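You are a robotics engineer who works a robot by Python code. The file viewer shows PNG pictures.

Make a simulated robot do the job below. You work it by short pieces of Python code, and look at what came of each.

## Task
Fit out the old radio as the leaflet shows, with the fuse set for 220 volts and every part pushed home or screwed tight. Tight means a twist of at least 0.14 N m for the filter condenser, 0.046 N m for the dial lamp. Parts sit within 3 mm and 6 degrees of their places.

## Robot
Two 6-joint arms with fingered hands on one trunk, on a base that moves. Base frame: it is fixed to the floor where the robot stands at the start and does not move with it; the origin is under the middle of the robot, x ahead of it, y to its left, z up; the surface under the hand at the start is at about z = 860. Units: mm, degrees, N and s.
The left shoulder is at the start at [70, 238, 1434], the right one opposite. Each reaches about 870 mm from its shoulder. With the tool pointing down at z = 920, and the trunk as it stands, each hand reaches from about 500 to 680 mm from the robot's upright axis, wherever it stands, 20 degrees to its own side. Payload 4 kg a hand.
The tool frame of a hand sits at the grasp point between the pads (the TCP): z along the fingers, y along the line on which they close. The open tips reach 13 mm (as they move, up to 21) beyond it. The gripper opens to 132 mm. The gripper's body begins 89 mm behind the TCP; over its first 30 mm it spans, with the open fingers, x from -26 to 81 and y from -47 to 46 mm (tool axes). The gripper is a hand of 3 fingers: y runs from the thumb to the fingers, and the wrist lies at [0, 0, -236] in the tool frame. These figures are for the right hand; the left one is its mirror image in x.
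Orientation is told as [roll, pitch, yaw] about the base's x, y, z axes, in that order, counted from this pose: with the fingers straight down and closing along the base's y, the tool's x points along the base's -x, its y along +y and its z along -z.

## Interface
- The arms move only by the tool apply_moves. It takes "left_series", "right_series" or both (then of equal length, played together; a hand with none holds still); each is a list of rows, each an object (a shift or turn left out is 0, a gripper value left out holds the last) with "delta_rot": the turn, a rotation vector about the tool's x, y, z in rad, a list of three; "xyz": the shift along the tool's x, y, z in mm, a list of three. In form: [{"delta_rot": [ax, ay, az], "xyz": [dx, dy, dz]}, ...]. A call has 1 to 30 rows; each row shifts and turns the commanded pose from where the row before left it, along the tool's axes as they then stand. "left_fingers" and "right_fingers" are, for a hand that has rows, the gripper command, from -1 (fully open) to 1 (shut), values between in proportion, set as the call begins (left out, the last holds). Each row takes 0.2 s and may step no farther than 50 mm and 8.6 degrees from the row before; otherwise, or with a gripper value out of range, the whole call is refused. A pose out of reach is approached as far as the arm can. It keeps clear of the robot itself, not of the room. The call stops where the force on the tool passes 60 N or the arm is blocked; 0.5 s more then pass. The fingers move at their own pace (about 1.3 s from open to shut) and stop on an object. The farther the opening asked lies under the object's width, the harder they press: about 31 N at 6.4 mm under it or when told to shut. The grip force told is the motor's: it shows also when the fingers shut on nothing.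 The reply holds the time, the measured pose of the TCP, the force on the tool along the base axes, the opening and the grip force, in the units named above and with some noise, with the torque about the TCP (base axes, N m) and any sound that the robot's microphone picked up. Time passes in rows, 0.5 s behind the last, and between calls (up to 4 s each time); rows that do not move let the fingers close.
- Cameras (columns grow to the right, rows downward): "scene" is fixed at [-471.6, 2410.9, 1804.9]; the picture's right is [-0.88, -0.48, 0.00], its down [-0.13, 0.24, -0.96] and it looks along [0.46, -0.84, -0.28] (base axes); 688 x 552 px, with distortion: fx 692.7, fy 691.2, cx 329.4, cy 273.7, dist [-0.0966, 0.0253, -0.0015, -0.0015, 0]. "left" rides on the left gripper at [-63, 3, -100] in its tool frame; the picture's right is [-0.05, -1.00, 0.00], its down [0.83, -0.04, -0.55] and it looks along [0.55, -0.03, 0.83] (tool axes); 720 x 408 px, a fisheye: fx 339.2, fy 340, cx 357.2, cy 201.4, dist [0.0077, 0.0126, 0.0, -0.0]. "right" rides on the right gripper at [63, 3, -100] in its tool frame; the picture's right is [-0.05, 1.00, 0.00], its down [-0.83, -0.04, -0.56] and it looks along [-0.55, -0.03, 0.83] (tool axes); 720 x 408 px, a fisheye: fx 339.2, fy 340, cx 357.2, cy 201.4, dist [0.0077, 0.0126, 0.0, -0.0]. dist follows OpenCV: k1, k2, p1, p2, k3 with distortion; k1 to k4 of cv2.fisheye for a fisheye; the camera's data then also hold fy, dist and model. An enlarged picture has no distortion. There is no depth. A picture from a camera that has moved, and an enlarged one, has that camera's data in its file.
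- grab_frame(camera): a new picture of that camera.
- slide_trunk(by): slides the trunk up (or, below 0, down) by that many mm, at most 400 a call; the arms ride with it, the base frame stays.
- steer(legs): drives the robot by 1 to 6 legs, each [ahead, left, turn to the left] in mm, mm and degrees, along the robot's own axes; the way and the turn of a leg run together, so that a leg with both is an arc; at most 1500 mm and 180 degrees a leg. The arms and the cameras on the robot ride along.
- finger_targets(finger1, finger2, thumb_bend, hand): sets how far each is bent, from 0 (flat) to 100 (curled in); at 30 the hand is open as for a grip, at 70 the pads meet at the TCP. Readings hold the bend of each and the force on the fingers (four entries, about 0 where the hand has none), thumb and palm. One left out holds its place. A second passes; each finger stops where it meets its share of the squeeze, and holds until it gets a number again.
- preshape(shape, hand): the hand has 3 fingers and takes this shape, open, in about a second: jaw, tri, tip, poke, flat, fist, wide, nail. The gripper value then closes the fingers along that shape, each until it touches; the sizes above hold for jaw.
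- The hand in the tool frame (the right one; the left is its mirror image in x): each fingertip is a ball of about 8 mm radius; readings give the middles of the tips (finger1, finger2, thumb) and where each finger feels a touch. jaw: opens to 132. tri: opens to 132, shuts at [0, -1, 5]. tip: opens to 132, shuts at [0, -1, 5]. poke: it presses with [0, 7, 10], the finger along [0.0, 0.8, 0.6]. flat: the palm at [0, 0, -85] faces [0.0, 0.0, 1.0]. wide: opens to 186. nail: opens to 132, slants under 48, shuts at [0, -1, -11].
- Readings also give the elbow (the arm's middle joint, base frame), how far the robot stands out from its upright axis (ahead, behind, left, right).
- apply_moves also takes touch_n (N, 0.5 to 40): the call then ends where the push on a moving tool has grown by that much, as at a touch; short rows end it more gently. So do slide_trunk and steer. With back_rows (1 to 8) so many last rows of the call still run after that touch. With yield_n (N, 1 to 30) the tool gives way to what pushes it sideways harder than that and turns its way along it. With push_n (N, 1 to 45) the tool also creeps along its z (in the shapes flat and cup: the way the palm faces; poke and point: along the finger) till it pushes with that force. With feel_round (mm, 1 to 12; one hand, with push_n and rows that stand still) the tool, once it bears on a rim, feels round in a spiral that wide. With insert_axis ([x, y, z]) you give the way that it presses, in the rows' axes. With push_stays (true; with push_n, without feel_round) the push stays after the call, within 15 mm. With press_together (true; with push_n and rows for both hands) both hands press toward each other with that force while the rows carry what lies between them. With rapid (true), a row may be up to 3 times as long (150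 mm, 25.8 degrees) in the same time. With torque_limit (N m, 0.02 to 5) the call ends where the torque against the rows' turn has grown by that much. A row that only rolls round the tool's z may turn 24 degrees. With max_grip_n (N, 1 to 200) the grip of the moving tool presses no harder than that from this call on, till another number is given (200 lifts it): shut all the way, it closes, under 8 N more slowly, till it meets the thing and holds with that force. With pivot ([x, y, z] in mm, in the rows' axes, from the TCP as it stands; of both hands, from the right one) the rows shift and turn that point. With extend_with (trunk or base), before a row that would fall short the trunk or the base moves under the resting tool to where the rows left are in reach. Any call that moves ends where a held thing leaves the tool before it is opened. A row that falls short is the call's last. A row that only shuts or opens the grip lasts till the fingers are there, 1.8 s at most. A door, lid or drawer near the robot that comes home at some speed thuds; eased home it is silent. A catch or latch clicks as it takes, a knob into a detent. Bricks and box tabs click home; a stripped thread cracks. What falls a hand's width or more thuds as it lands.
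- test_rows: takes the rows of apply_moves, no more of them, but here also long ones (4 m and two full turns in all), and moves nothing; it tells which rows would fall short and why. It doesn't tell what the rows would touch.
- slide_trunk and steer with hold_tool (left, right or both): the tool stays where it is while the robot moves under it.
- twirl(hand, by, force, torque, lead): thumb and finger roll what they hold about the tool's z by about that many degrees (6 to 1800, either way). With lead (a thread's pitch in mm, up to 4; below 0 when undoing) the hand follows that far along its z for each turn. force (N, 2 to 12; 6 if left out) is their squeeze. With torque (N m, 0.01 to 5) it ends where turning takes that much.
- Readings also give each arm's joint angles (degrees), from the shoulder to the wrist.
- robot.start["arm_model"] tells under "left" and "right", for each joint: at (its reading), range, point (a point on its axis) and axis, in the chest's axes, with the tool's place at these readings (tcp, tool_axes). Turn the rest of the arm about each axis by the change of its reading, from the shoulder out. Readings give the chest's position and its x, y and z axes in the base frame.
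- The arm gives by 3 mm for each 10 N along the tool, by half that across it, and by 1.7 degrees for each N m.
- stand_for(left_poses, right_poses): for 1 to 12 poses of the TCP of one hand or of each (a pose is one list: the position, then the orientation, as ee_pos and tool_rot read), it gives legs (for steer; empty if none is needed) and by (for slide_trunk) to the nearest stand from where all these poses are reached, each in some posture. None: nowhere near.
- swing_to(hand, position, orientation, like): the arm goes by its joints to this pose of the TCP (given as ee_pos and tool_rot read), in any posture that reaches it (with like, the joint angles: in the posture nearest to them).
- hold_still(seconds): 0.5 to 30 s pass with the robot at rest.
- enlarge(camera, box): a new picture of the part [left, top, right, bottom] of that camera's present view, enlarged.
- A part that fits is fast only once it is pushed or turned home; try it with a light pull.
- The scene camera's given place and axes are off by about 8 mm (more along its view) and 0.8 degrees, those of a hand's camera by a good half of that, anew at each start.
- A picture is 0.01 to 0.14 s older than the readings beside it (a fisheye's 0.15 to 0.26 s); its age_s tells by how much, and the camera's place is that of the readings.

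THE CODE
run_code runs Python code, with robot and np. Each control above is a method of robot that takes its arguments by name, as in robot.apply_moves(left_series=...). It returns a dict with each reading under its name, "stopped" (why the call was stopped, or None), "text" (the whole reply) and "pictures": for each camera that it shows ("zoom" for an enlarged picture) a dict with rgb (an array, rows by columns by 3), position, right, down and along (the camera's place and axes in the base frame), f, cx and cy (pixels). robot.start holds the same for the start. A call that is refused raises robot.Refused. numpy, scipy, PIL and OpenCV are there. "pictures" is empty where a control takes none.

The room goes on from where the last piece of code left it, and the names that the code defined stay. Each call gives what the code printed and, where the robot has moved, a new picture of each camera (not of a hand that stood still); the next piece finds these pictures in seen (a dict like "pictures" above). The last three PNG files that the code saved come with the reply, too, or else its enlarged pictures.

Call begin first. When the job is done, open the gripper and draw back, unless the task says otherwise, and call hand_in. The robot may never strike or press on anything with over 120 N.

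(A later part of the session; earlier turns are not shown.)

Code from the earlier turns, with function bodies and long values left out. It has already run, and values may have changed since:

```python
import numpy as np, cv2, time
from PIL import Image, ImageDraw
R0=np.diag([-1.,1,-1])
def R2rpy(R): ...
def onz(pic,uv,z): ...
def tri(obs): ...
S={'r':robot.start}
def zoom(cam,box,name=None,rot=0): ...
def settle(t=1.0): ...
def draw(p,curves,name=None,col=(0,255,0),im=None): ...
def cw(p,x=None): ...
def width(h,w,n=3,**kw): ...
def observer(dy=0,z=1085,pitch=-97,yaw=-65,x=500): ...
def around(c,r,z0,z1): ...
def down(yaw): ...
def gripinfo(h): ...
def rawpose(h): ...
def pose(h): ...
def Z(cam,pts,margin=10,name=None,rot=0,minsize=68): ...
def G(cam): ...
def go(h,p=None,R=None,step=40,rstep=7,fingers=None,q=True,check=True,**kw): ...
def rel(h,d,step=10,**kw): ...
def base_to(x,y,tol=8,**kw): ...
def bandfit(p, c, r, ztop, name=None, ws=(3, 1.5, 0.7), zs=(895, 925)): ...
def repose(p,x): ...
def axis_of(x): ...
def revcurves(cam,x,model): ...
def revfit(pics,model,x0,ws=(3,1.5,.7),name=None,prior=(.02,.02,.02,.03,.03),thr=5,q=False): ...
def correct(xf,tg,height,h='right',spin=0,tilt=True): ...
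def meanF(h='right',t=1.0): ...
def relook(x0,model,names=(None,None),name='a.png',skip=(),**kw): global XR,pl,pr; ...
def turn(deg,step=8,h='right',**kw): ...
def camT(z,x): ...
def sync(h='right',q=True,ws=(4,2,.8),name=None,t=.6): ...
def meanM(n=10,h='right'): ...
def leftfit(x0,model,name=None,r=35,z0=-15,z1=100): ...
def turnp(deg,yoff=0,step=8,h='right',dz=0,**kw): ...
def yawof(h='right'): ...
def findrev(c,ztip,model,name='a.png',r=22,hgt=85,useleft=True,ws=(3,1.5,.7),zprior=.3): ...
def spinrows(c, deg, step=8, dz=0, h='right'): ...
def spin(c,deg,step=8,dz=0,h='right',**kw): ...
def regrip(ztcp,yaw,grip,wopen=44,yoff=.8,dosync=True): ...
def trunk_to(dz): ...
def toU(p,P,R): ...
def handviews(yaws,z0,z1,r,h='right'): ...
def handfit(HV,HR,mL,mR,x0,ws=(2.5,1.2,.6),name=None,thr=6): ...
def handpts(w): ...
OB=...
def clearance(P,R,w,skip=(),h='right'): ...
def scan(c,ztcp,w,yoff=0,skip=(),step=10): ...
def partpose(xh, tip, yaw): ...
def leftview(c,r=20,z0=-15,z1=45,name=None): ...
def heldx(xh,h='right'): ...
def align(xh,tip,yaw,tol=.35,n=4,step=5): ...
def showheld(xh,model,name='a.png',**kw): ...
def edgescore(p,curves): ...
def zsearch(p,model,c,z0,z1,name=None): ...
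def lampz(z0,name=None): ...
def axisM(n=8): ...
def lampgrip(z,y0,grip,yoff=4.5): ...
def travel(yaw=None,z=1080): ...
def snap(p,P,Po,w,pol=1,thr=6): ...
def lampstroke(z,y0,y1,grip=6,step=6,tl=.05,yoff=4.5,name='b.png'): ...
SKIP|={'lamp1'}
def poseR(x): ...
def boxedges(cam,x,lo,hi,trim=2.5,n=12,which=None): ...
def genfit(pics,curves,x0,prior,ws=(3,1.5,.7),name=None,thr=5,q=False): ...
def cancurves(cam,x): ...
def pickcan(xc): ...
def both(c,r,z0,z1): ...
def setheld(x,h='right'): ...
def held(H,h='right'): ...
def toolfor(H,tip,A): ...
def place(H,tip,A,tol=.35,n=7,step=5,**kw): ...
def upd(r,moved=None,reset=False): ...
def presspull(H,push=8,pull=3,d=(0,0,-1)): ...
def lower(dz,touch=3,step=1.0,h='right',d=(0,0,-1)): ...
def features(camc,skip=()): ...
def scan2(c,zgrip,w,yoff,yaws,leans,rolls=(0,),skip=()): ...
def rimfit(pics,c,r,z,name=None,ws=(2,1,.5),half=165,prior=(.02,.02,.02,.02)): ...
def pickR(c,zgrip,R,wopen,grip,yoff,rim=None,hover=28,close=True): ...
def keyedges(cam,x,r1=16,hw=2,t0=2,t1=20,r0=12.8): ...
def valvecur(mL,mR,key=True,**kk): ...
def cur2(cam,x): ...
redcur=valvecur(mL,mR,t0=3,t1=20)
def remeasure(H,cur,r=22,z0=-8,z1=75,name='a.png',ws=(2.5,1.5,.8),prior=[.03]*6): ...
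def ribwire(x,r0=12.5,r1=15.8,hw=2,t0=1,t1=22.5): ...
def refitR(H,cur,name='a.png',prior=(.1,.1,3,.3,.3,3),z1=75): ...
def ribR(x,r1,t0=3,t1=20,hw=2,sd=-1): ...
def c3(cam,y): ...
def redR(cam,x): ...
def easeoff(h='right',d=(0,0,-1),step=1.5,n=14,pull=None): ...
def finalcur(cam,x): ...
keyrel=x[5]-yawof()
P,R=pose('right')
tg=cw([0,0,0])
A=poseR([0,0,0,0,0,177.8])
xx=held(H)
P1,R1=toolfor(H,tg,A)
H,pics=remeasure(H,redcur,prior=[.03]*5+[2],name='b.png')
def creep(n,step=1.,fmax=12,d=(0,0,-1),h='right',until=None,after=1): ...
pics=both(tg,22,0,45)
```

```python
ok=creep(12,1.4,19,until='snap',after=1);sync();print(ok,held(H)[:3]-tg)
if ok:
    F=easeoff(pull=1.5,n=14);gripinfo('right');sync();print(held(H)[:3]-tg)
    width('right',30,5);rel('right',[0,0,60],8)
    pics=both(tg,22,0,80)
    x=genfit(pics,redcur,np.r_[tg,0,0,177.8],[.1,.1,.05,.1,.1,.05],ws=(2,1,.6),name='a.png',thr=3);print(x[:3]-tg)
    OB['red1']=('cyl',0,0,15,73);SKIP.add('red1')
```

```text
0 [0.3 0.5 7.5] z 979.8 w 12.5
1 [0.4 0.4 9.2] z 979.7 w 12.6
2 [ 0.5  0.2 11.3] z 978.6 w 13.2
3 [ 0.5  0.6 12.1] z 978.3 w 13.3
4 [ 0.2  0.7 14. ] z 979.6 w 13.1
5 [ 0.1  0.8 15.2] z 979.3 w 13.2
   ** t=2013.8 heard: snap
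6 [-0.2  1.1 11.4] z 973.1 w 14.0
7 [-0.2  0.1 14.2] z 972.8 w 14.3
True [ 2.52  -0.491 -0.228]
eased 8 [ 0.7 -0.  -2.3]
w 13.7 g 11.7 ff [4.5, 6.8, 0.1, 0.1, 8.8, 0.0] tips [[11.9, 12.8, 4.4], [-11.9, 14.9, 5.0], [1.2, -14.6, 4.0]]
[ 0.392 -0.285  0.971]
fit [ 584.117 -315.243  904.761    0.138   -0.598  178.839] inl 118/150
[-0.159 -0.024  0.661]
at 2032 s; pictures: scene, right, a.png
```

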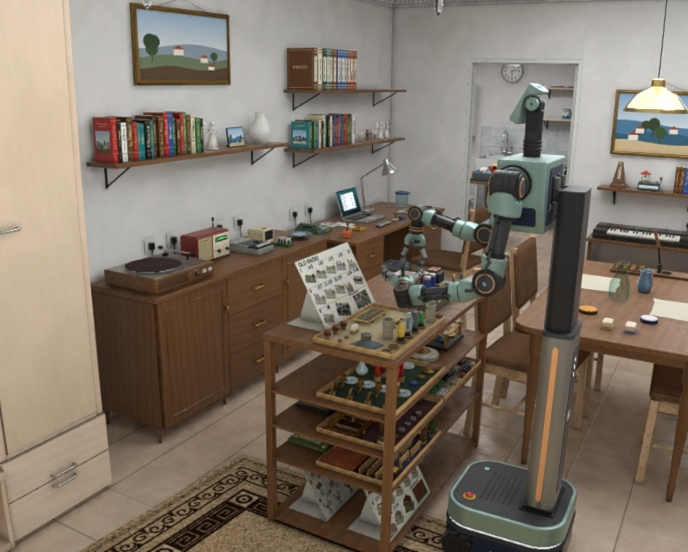

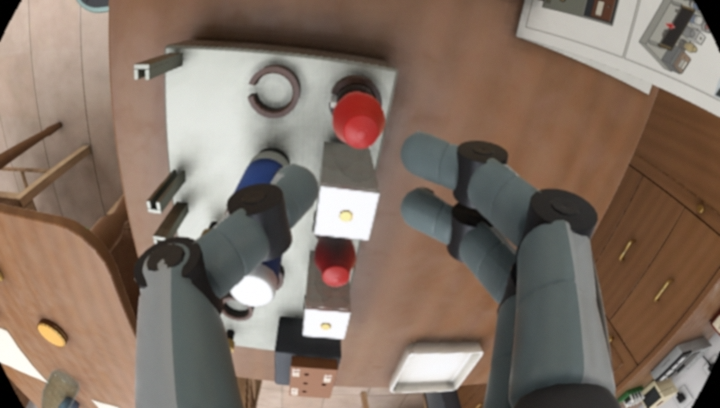

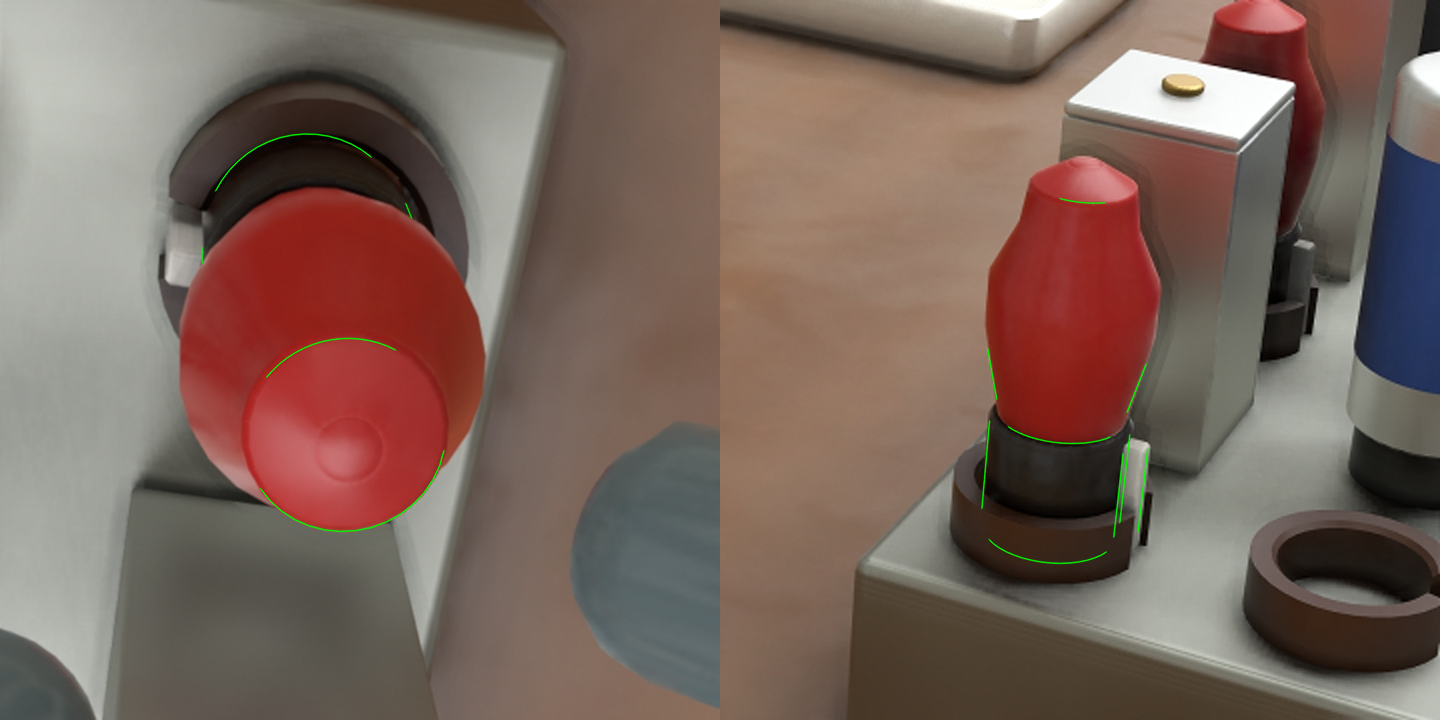

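```python
go('right',[570,-320,1085],down(-80));travel(-90,1085)
base_to(0,160)
g=G('left');Image.fromarray(g['rgb']).save('c.png')
g=G('right');Image.fromarray(g['rgb']).save('b.png')
```

```text
base [1.7, 164.3, -0.3]
at 2038 s; pictures: scene, right, left, c.png, b.png
```

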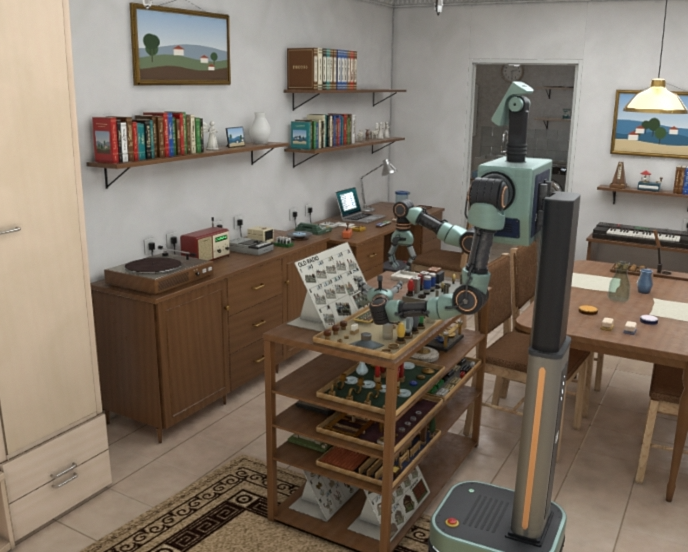

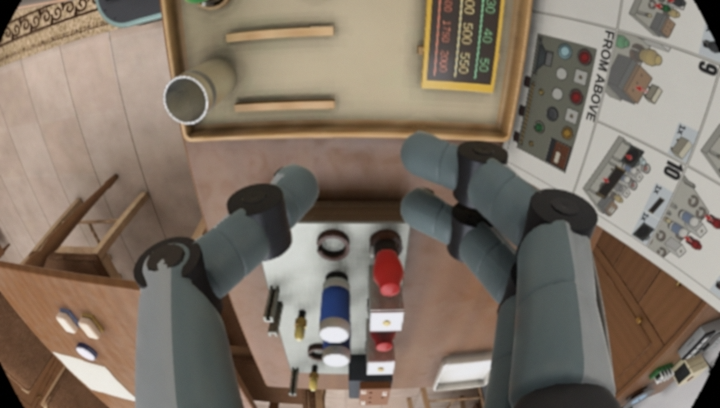

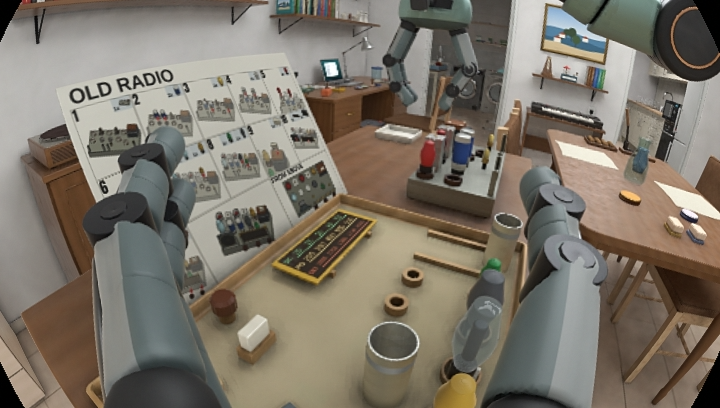

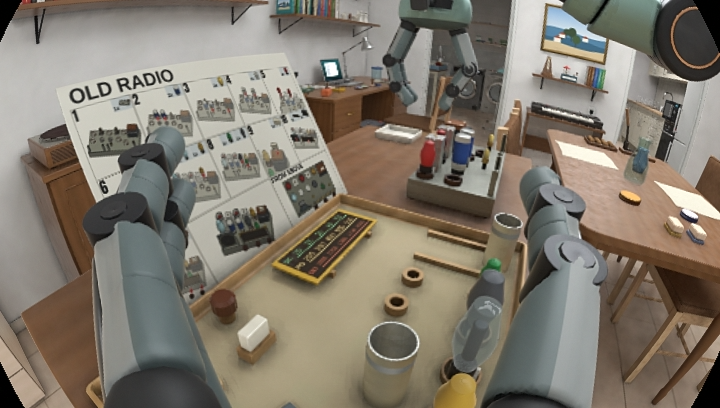

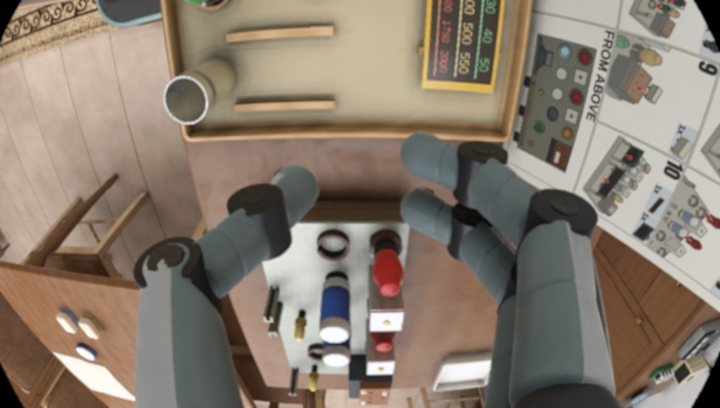

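```python
go('left',[500,170,1085],[0,-100,-20]);settle(.6)
g=G('left');Image.fromarray(g['rgb']).save('c.png')
```

```text
Traceback (most recent call last):
  File "code132", line 1, in <module>
    go('left',[500,170,1085],[0,-100,-20]);settle(.6)
    ~~^^^^^^^^^^^^^^^^^^^^^^^^^^^^^^^^^^^^
  File "code45", line 48, in go
    if check: chk(h,rows if len(rows)<=30 else mkrows(p0,Ra,p,Rb,n=30))
              ~~~^^^^^^^^^^^^^^^^^^^^^^^^^^^^^^^^^^^^^^^^^^^^^^^^^^^^^^
  File "code20", line 8, in chk
    if not t.startswith('every row'): raise RuntimeError(t)
                                      ^^^^^^^^^^^^^^^^^^^^^
RuntimeError: left hand would fall short: row 5, 6, 7 (row 5: the arm would meet the robot's body; short by 4.0 mm and 6.0 degrees; no clear posture reaches the last pose from here; it does with the base 0.0 mm ahead and -100.0 to the left; it does with the tool turned by [5.0, -2.0, -30.0] degrees about the base axes; with extend_with the robot looks for a place from which the rows are in reach)
left fingertips at the last pose, as now bent (base frame): [[527.0, 238.0, 1098.0], [531.0, 237.0, 1074.0], [478.0, 98.0, 1086.0]]
at 2038 s; pictures: scene
```

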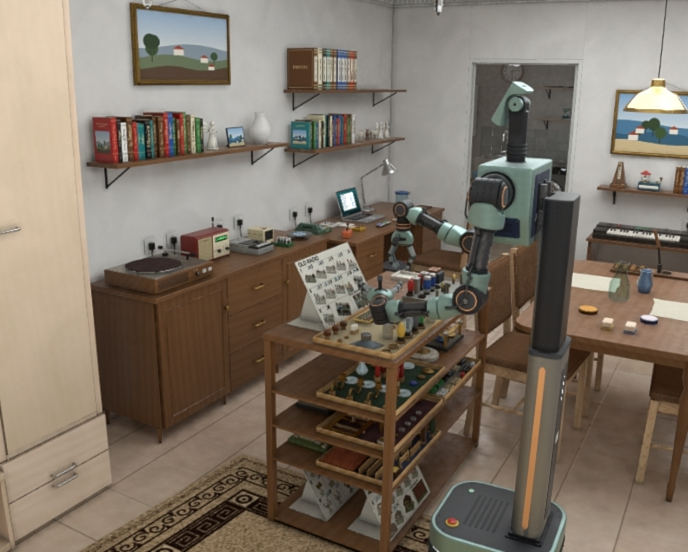

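```python
go('left',[600,215,1090],[0,-97,-38]);settle(.6)
g=G('left');Image.fromarray(g['rgb']).save('c.png')
```

```text
at 2040 s; pictures: scene, left, c.png
```

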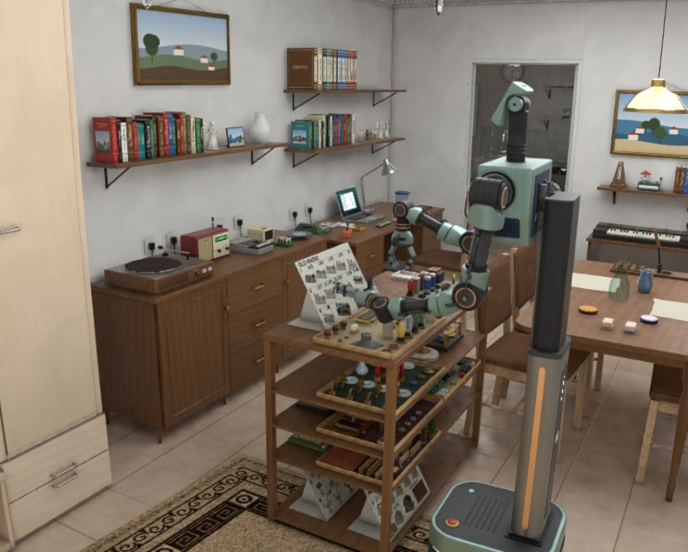

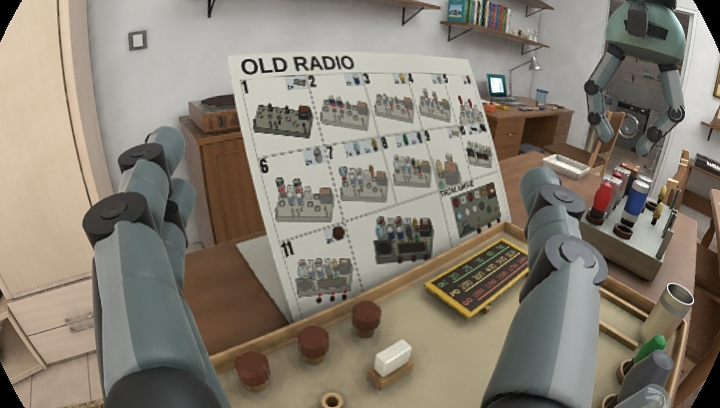

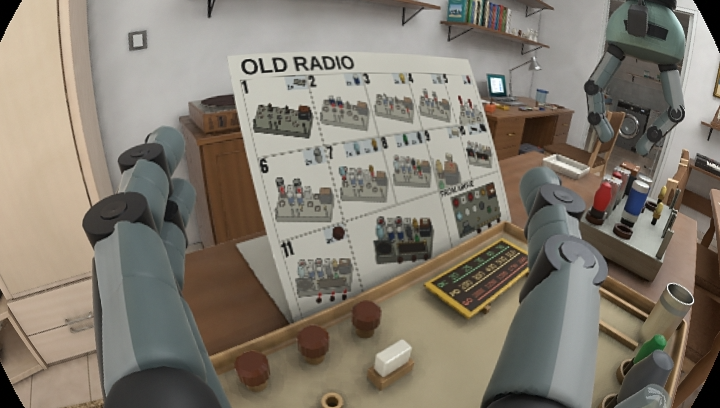

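```python
zoom('left',[255,140,345,230],'a.png');zoom('left',[328,128,440,212],'b.png');zoom('left',[362,200,442,275],'c.png')
```

```text
at 2040 s; pictures: a.png, b.png, c.png
```

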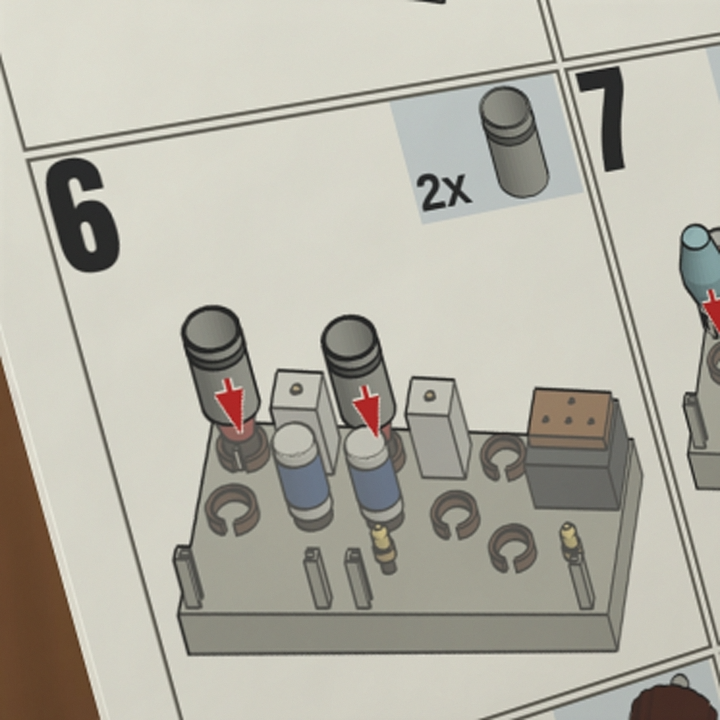

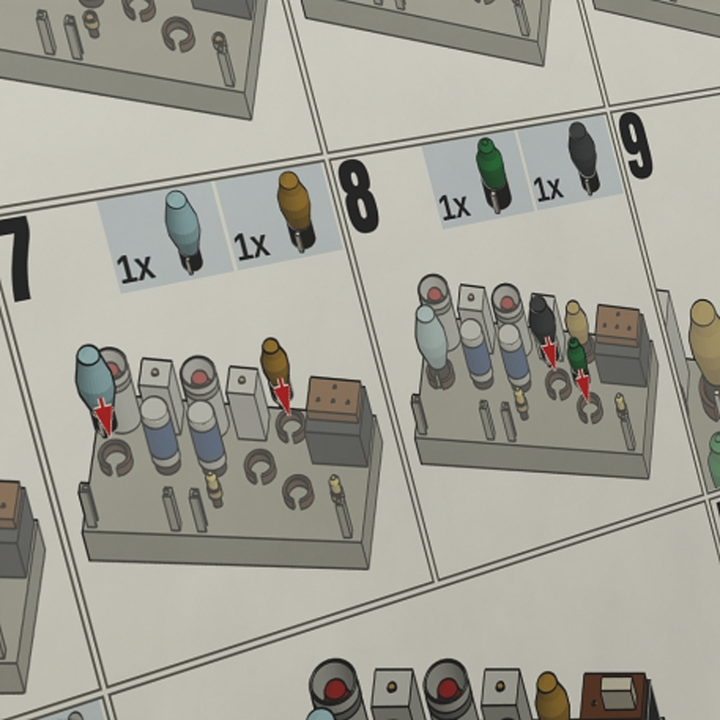

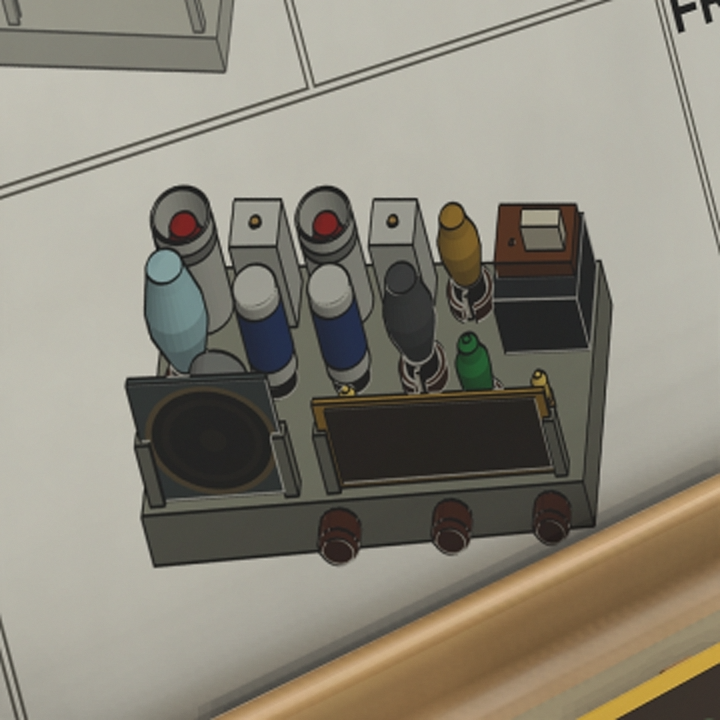

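```python
observer()
base_to(-59,160)
go('right',[450,-165,1050],down(-90));settle(.7)
cs=[420,-150]
pr=Z('right',around(cs,32,866,950),0,'a.png');pl=Z('left',around(cs,32,860,955),0,'b.png')
def shcur(cam,x):
    left=np.hypot(*(cam-x[:3])[:2])>160
    X=np.r_[x[:3],0,0]
    if left: return revcurves(cam,X,[('sil',x[3],-65,-20),('far',x[3],0,80),('near',x[3],0,60)])
    return revcurves(cam,X,[('far',x[3],0,110),('sil',x[3],-60,-25)])
print(onz(pr,[360,360],940))
```

```text
base [-62.9, 158.2, 0.3]
[ 414.745 -143.464  940.   ]
at 2046 s; pictures: scene, right, left, a.png, b.png
```

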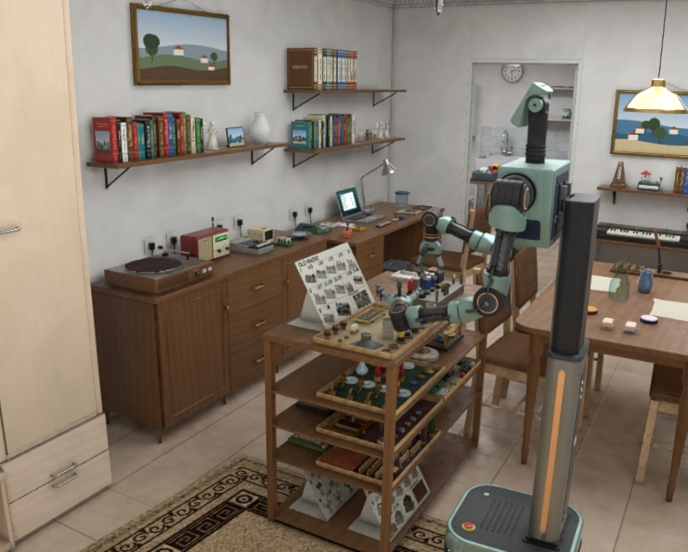

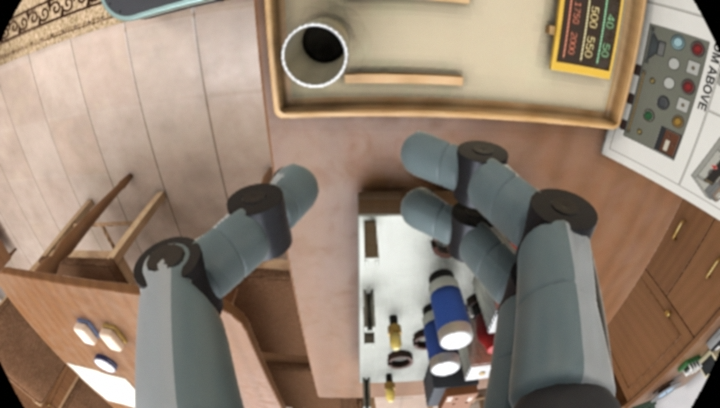

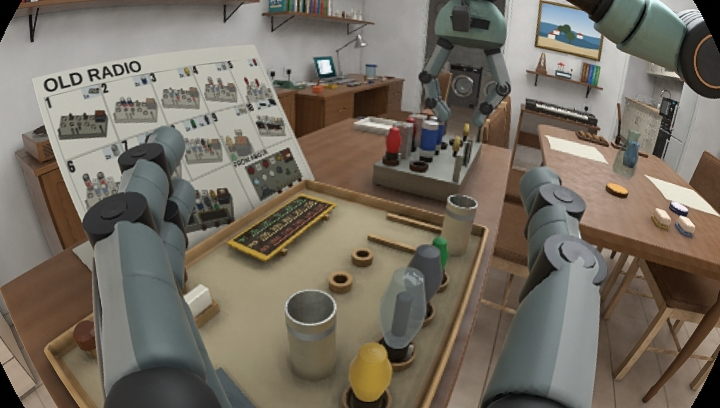

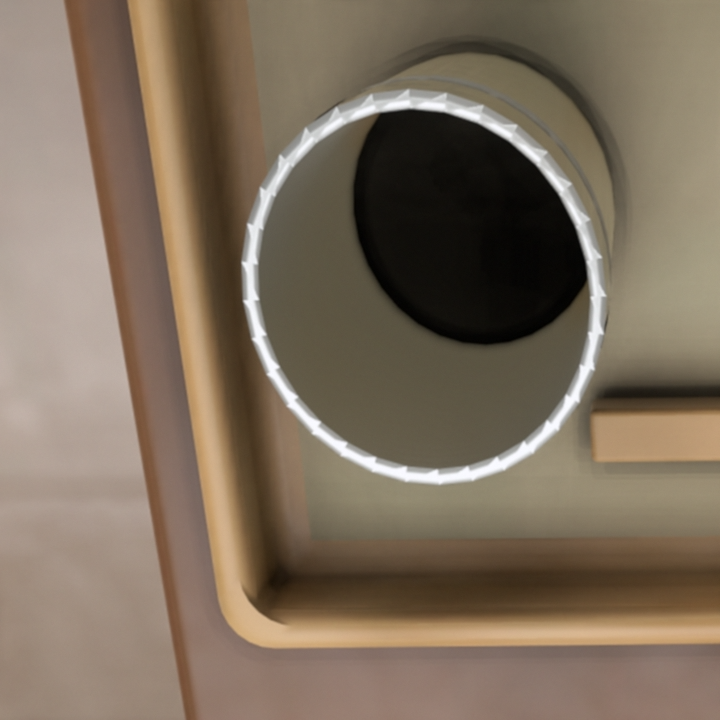

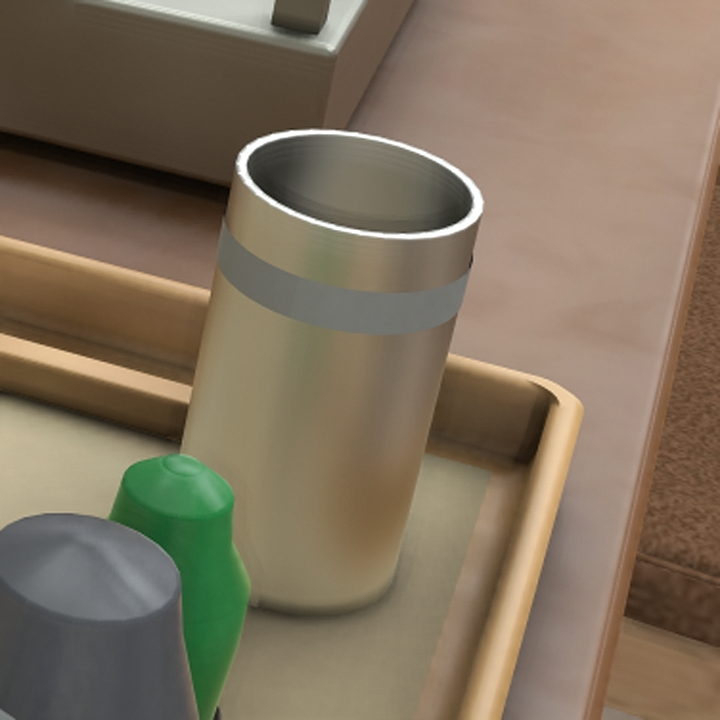

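```python
def shcur(cam,x):
    left=np.hypot(*(cam-x[:3])[:2])>160
    X=np.r_[x[:3],0,0]
    if left: return revcurves(cam,X,[('sil',x[3],-45,-20),('far',x[3],0,80),('near',x[4],0,60),('far',x[4],0,60),('near',x[3],-x[5],25)])
    return revcurves(cam,X,[('far',x[3],0,110),('far',x[4],0,170),('near',x[3],-x[5],40),('far',x[4],-x[5],80)])
c0=onz(pr,[424,287],945);print(c0,tri([pr,pl],[[424,287],[359,184]]) if False else '')
x=genfit([pr,pl],shcur,[c0[0],c0[1],945,20,18.5,79],[.02]*6,ws=(5,3,1.5,.7),name='a.png')
```

```text
[ 423.644 -135.406  945.   ] 
fit [ 423.632 -136.492  942.235   19.64    18.658   73.812] inl 88/123
at 2046 s; pictures: a.png
```

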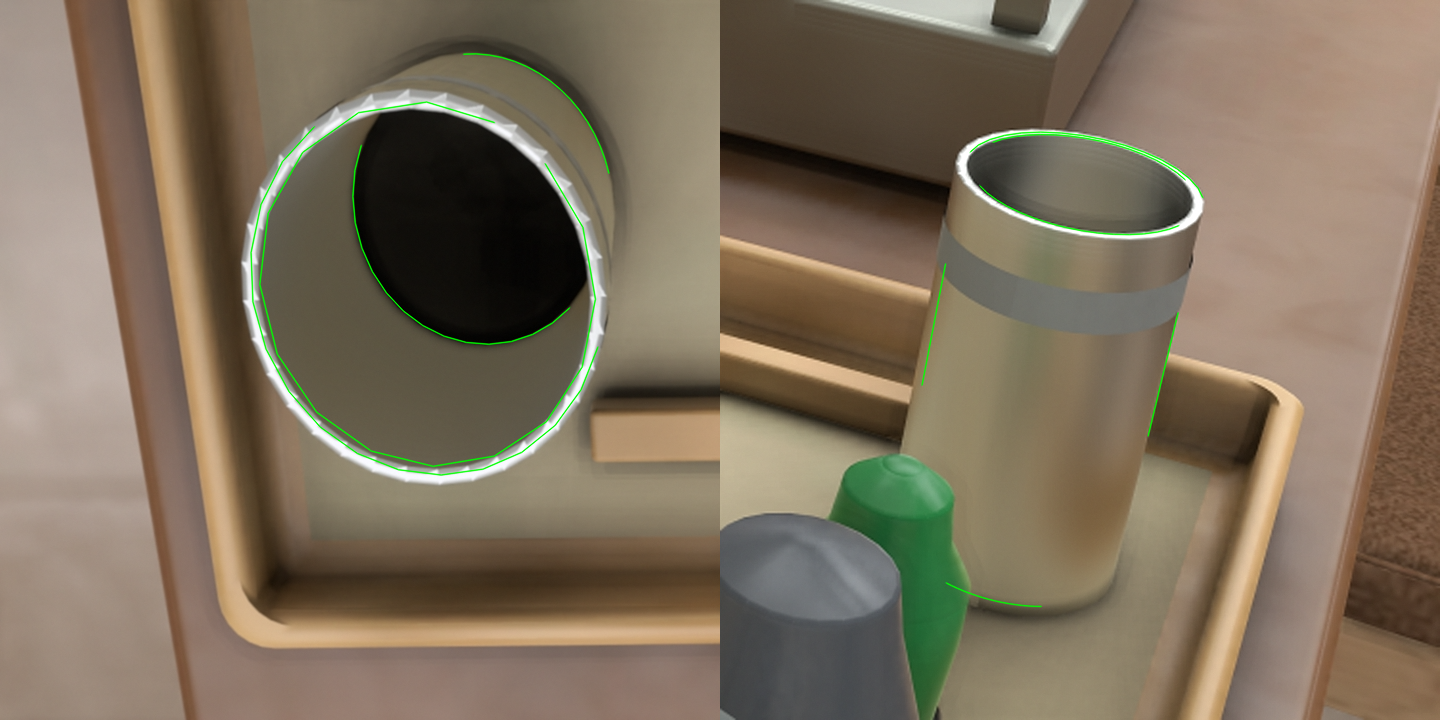

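```python
x=genfit([pr,pl],shcur,[423.6,-136.3,942.5,20.5,18.5,76],[.02]*6,ws=(1,.7,.5),name='a.png')
ya=list(range(-180,1,10))
for zg in (72,76,80):
    print('red2 zg',zg);scan2((0,-101.7),zg,38,1,ya,(0,),skip=('red2',))
print('red1');scan2((0,0),66,38,1,ya,(0,),skip=('red1',))
```

```text
fit [ 424.043 -136.1    942.327   20.754   18.533   70.53 ] inl 86/97
red2 zg 72
roll 0 lean 0 w 38 -180:-3.4co1 -170:-4.1co2 -160:-4.5co2 -150:-4.3co2 -140:-3.3co2 -130:-1.4co2 -120:1.7co2 -110:4.1co2 -100:0.2co2 -90:-2.7co2 -80:-3.5co2 -70:-1.9co2 -60:0.0co1 -50:-2.4co1 -40:-3.9co1 -30:-4.5co1 -20:-4.5co1 -10:-3.8co1 0:-3.3co2
red2 zg 76
roll 0 lean 0 w 38 -180:-0.7co1 -170:-1.2co2 -160:-1.7co2 -150:-1.5co2 -140:-0.7co2 -130:0.8co2 -120:3.1co2 -110:5.6co2 -100:1.4co2 -90:-1.3co2 -80:-2.0co2 -70:-0.6co2 -60:1.9co1 -50:-0.1co1 -40:-1.2co1 -30:-1.7co1 -20:-1.6co1 -10:-0.9co1 0:-0.6co2
red2 zg 80
roll 0 lean 0 w 38 -180:2.8co1 -170:2.0co2 -160:1.7co2 -150:1.8co2 -140:2.4co2 -130:3.5co2 -120:5.4co2 -110:6.5co2 -100:2.6co2 -90:0.1co2 -80:-0.5co2 -70:0.8co2 -60:3.8co2 -50:2.9co1 -40:2.0co1 -30:1.7co1 -20:1.8co1 -10:2.3co1 0:2.8co1
red1
roll 0 lean 0 w 38 -180:-7.5co1 -170:-8.0co1 -160:-8.0co1 -150:-8.0co1 -140:-7.0co1 -130:-4.3co1 -120:0.9co1 -110:5.9co1 -100:10.7co1 -90:15.8co1 -80:20.9co1 -70:16.0co1 -60:10.8co1 -50:5.5co1 -40:0.8co1 -30:-2.3co1 -20:-4.3co1 -10:-5.4co1 0:-5.6co1
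at 2046 s; pictures: a.png
```

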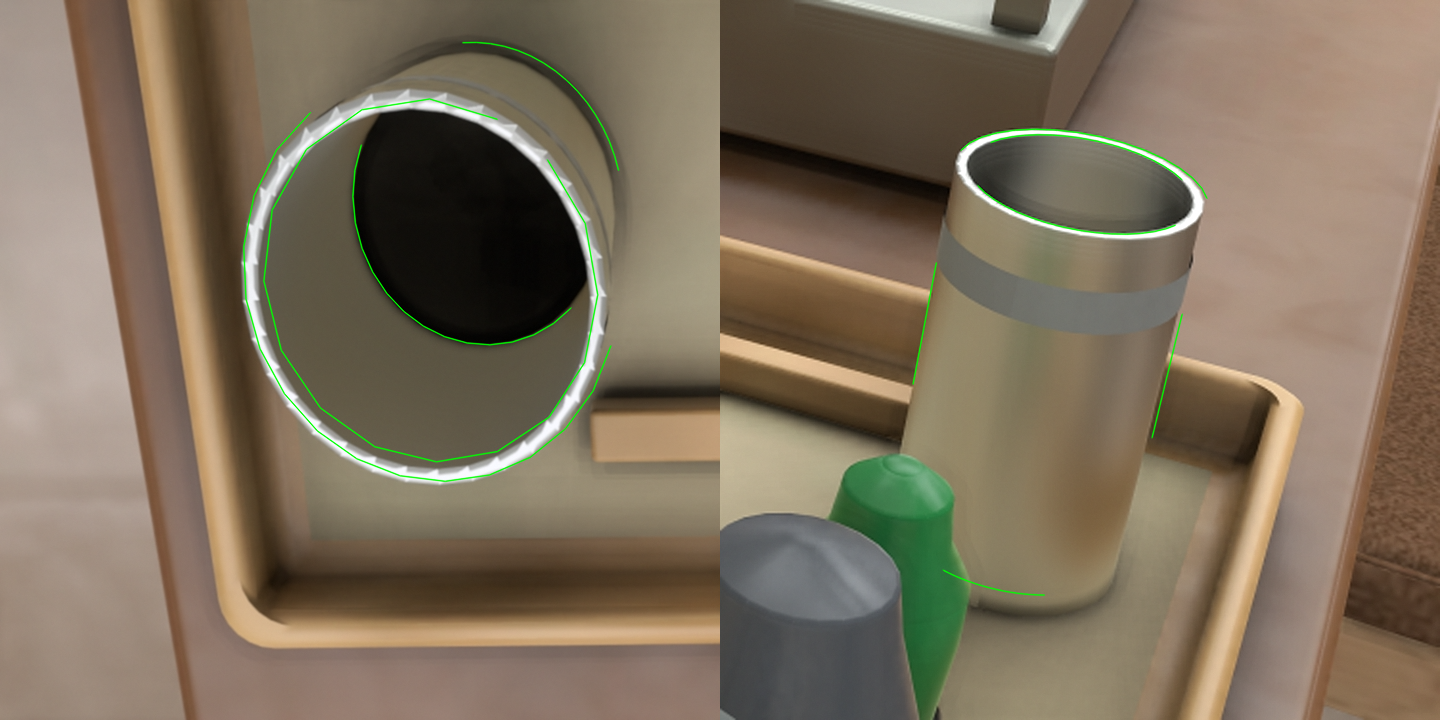

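```python
pickR([423.8,-136.2],935,down(-112),54,14,.8,rim=(20.4,941.3))
r=rel('right',[0,0,15],3);gripinfo('right');print(meanF())
r=rel('right',[0,0,85],10)
P,R=pose('right');go('right',[495,-150,P[2]+10],down(-112));travel(-112,1085);gripinfo('right')
HV,HR=handviews([-112,-160,-205,-70,-112],-82,10,28)
mS=[('sil',20.4,5,55),('near',20.4,0,60)]
xh=handfit(HV,HR,mS,[],[0,.8,-73,0,0],ws=(5,2.5,1.2,.6),name='a.png')
gripinfo('right')
```

```text
fit [ 422.508 -138.515  941.276   20.383] inl 7/11
shift [-1.292 -2.315]
fit [ 421.228 -138.417  941.301   20.4  ] inl 8/9
shift [-1.28   0.097]
w 32.8 g 14.2 ff [7.2, 6.4, 0.0, 0.1, 13.6, 0.0] tips [[11.9, 26.0, 5.3], [-12.4, 25.0, 4.5], [0.3, -23.1, 3.8]]
[ 0.31 -0.11  0.06]
w 32.8 g 13.7 ff [7.1, 6.4, 0.1, 0.1, 13.5, 0.0] tips [[11.9, 26.0, 5.3], [-12.4, 25.0, 4.5], [0.3, -23.1, 3.8]]
[ 0.32 -0.01 -0.37]
w 31.8 g 14.3 ff [7.0, 6.6, 0.0, 0.0, 13.3, 0.0] tips [[12.0, 25.5, 4.9], [-12.1, 24.2, 5.1], [-0.5, -24.9, 3.5]]
in hand (U frame) [ -0.411   1.937 -74.321  -0.429  -0.007] cam offset [-0.415 -0.721  0.163] med 0.17
w 32.1 g 14.2 ff [7.3, 7.3, 0.0, 0.0, 14.3, 0.0] tips [[12.0, 25.2, 5.8], [-11.8, 25.2, 5.4], [-0.4, -23.3, 4.1]]
at 2077 s; pictures: scene, right, b.png, a.png
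```

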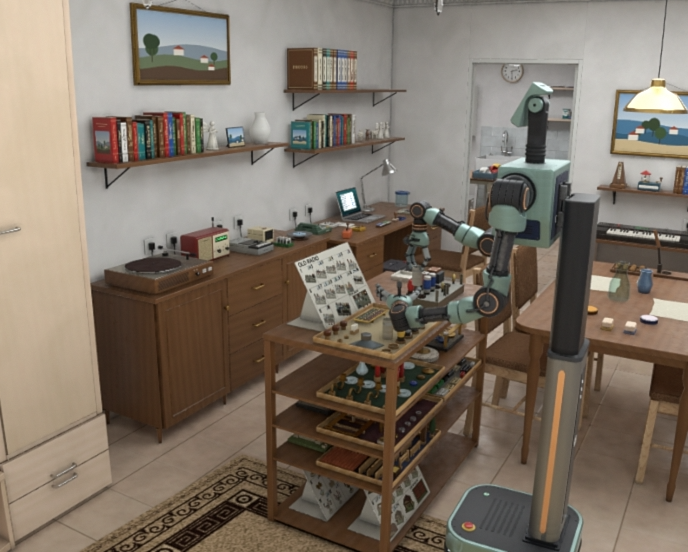

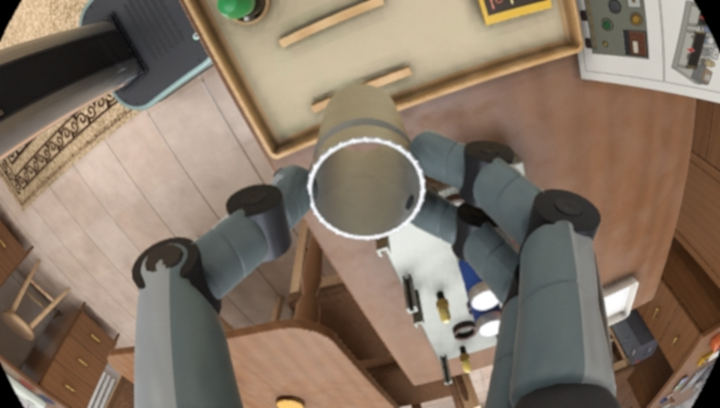

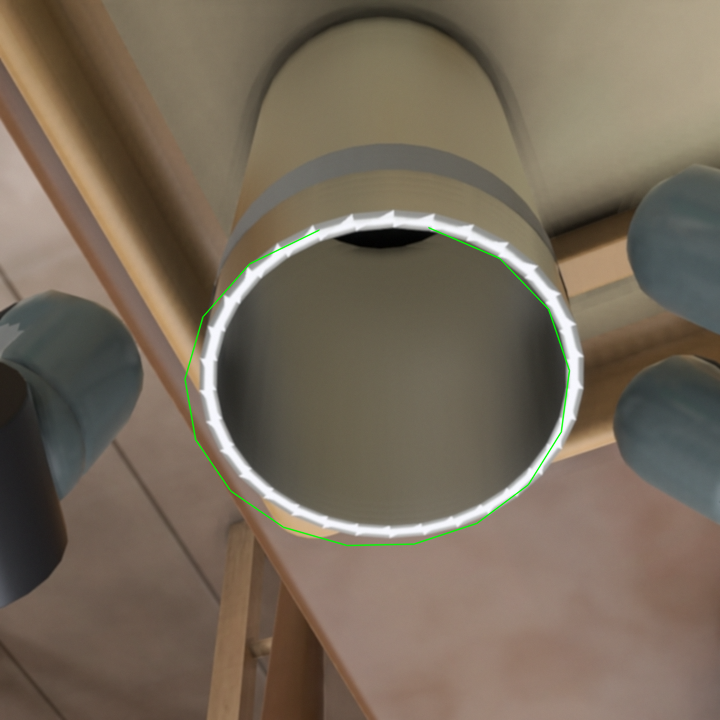

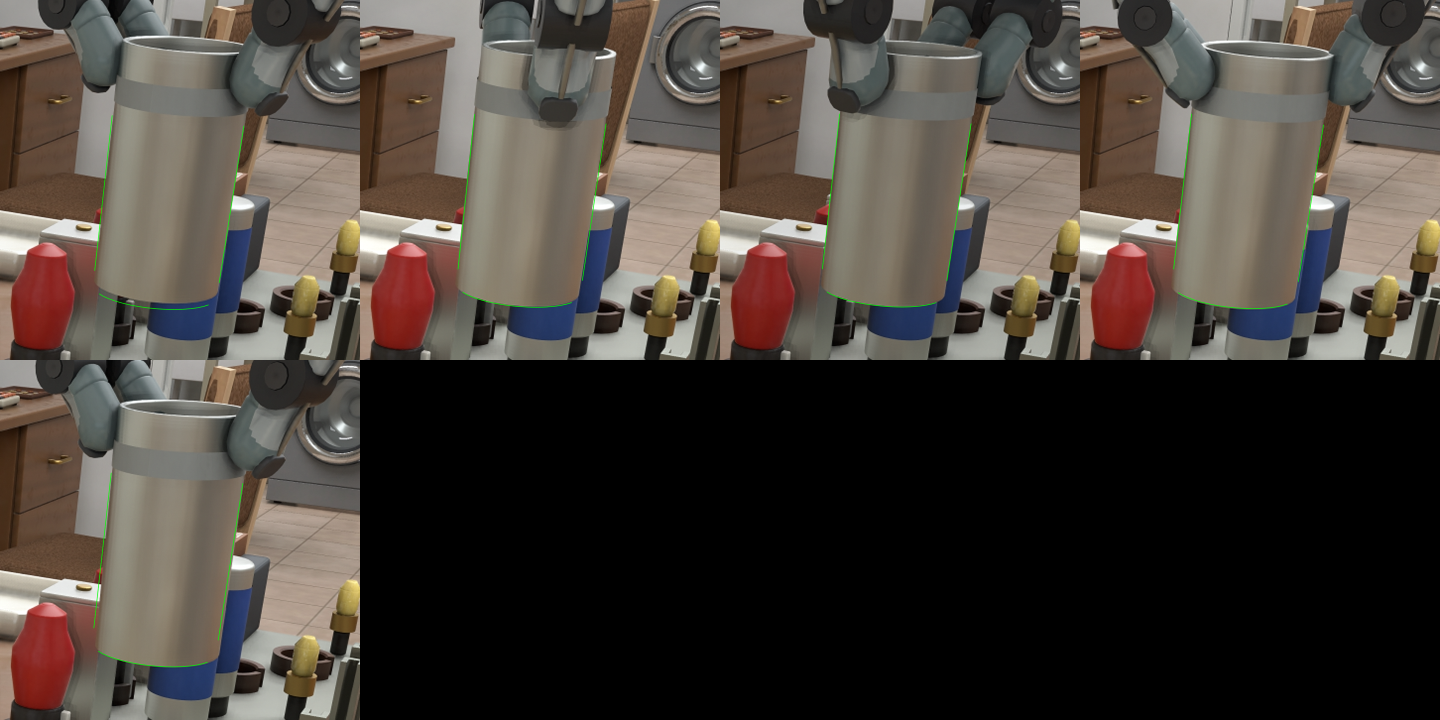

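```python
base_to(0,-125);sync()
tg=cw([0,-101.7,0]);P,R=pose('right')
H=setheld(np.r_[P+(R@R0)@(xh[:3]+[0,0,-1.5]),0,0,0])
xx=held(H);A=poseR([0,0,0,0,0,xx[5]+(-112-yawof())])
P1,R1=toolfor(H,tg+[0,0,92],A);go('right',P1,R1)
xx=held(H);pics=both(xx[:3],28,-6,84);xx=held(H)
def sh2(cam,x):
    left=np.hypot(*(cam-x[:3])[:2])>140
    ro,ri,L,b0,b1=x[5:10]
    if left: return revcurves(cam,x[:5],[('sil',ro,4,55),('near',ro,0,60),('far',ro,L,30),('near',ro,b0,35),('near',ro,b1,20)])
    return revcurves(cam,x[:5],[('far',ro,L,55),('far',ri,L,60),('near',ri,L,60),('near',ro,0,45),('near',ro,b0,40),('near',ro,b1,40),('sil',ro,10,45)])
x=genfit(pics,sh2,np.r_[xx[:5],20,18.4,76,60,67],[.02]*5+[.2,.2,.05,.05,.05],ws=(3,2,1,.6),name='a.png',thr=3);print(x[:3]-tg)
```

```text
base [3.9, -123.0, -0.0]
fit [ 580.424 -416.485  997.903    0.989    0.948   20.354   18.518   76.425   57.904   65.934] inl 181/202
[ 0.027  0.36  93.803]
at 2083 s; pictures: scene, right, left, a.png
```

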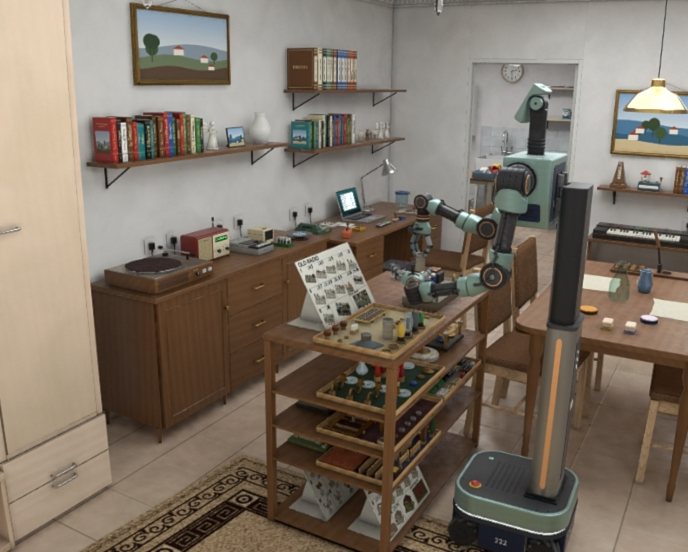

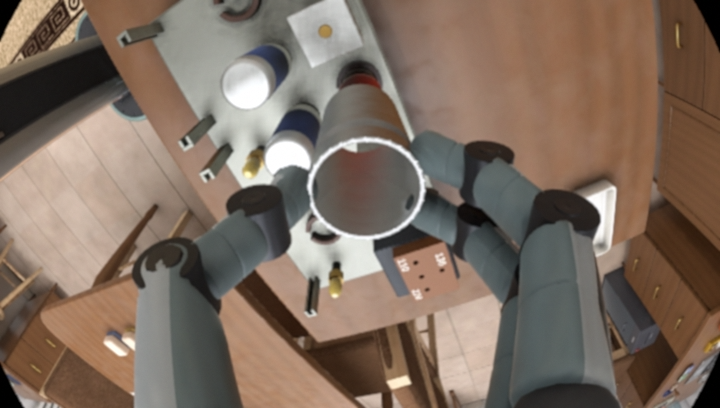

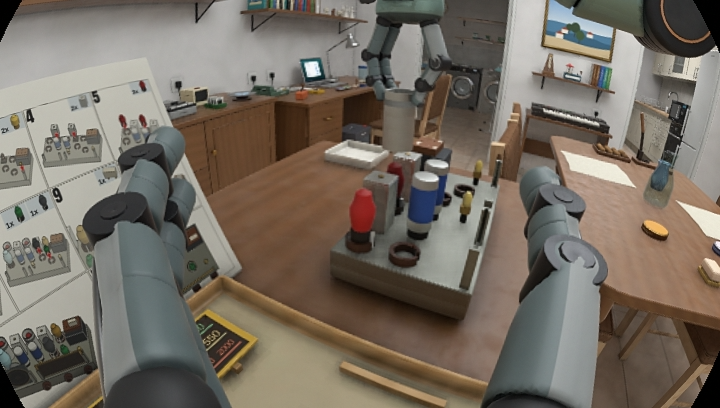

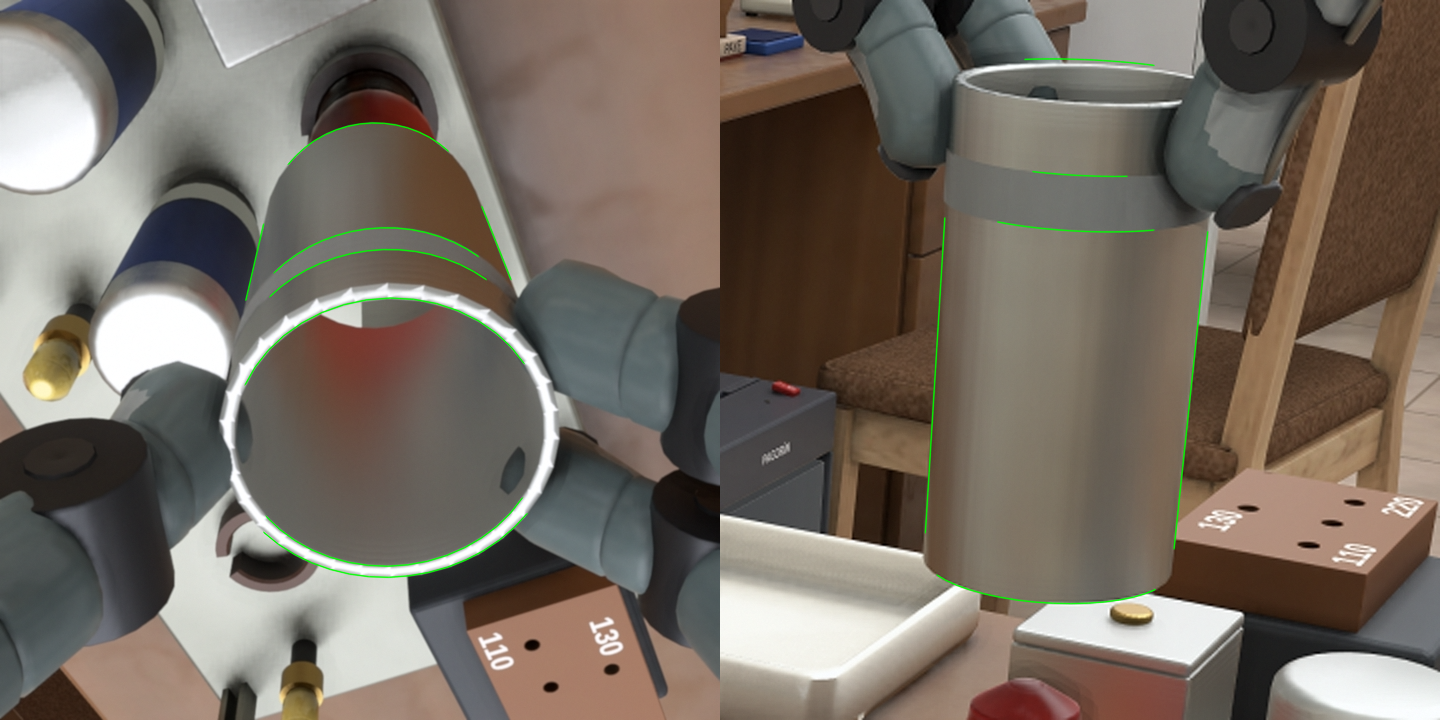

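```python
SH=x[5:10].copy()
def shc(cam,x): return sh2(cam,np.r_[x[:5],SH])
H=setheld(np.r_[x[:5],xx[5]]);A=poseR([0,0,0,0,0,xx[5]])
P1,R1=toolfor(H,tg,A);print(R2rpy(R1),[clearance(P1,R1,w,skip=('red2',)) for w in (32,38,44)])
place(H,tg+[0,0,80],A,tol=.6,n=2,step=5)
place(H,tg+[0,0,45],A,tol=.6,n=2,step=3,touch_n=2)
place(H,tg+[0,0,15],A,tol=.4,n=3,step=3,touch_n=2)
def shR(cam,x):
    ro,ri,L,b0,b1=SH
    return revcurves(cam,x[:5],[('far',ro,L,55),('far',ri,L,60),('near',ri,L,60),('near',ro,0,45),('near',ro,b0,40),('near',ro,b1,40),('sil',ro,10,45)])
sync();xx=held(H);p=Z('right',around(tg,26,tg[2],tg[2]+92),0)
x=genfit([p],shR,xx,(.1,.1,1,.3,.3,3),ws=(1.5,1,.6),name='a.png',thr=3);print('change',(x-xx).round(2),x[:3]-tg,meanF())
p=Z('right',around(tg,26,tg[2],tg[2]+20),0,'b.png')
```

```text
[   0.589    1.333 -112.079] [(2.4, 'cond2'), (1.7, 'cond2'), (1.1, 'cond2')]
placed [ 0.411 -0.185 -0.416] [-0.048  0.017 -0.114] 0
placed [-0.923  0.095  0.556] [-0.035  0.007 -0.11 ] 1
placed [-0.08  -0.127 -0.993] [ 0.004 -0.018  0.347] 2
fit [ 580.474 -417.153  917.93    -0.298    0.022    0.35 ] inl 108/121
change [ 0.21 -0.05 -0.07 -0.3   0.02  0.  ] [ 0.077 -0.308 13.83 ] [ 0.1   0.25 -0.11]
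at 2097 s; pictures: scene, right, a.png, b.png
```

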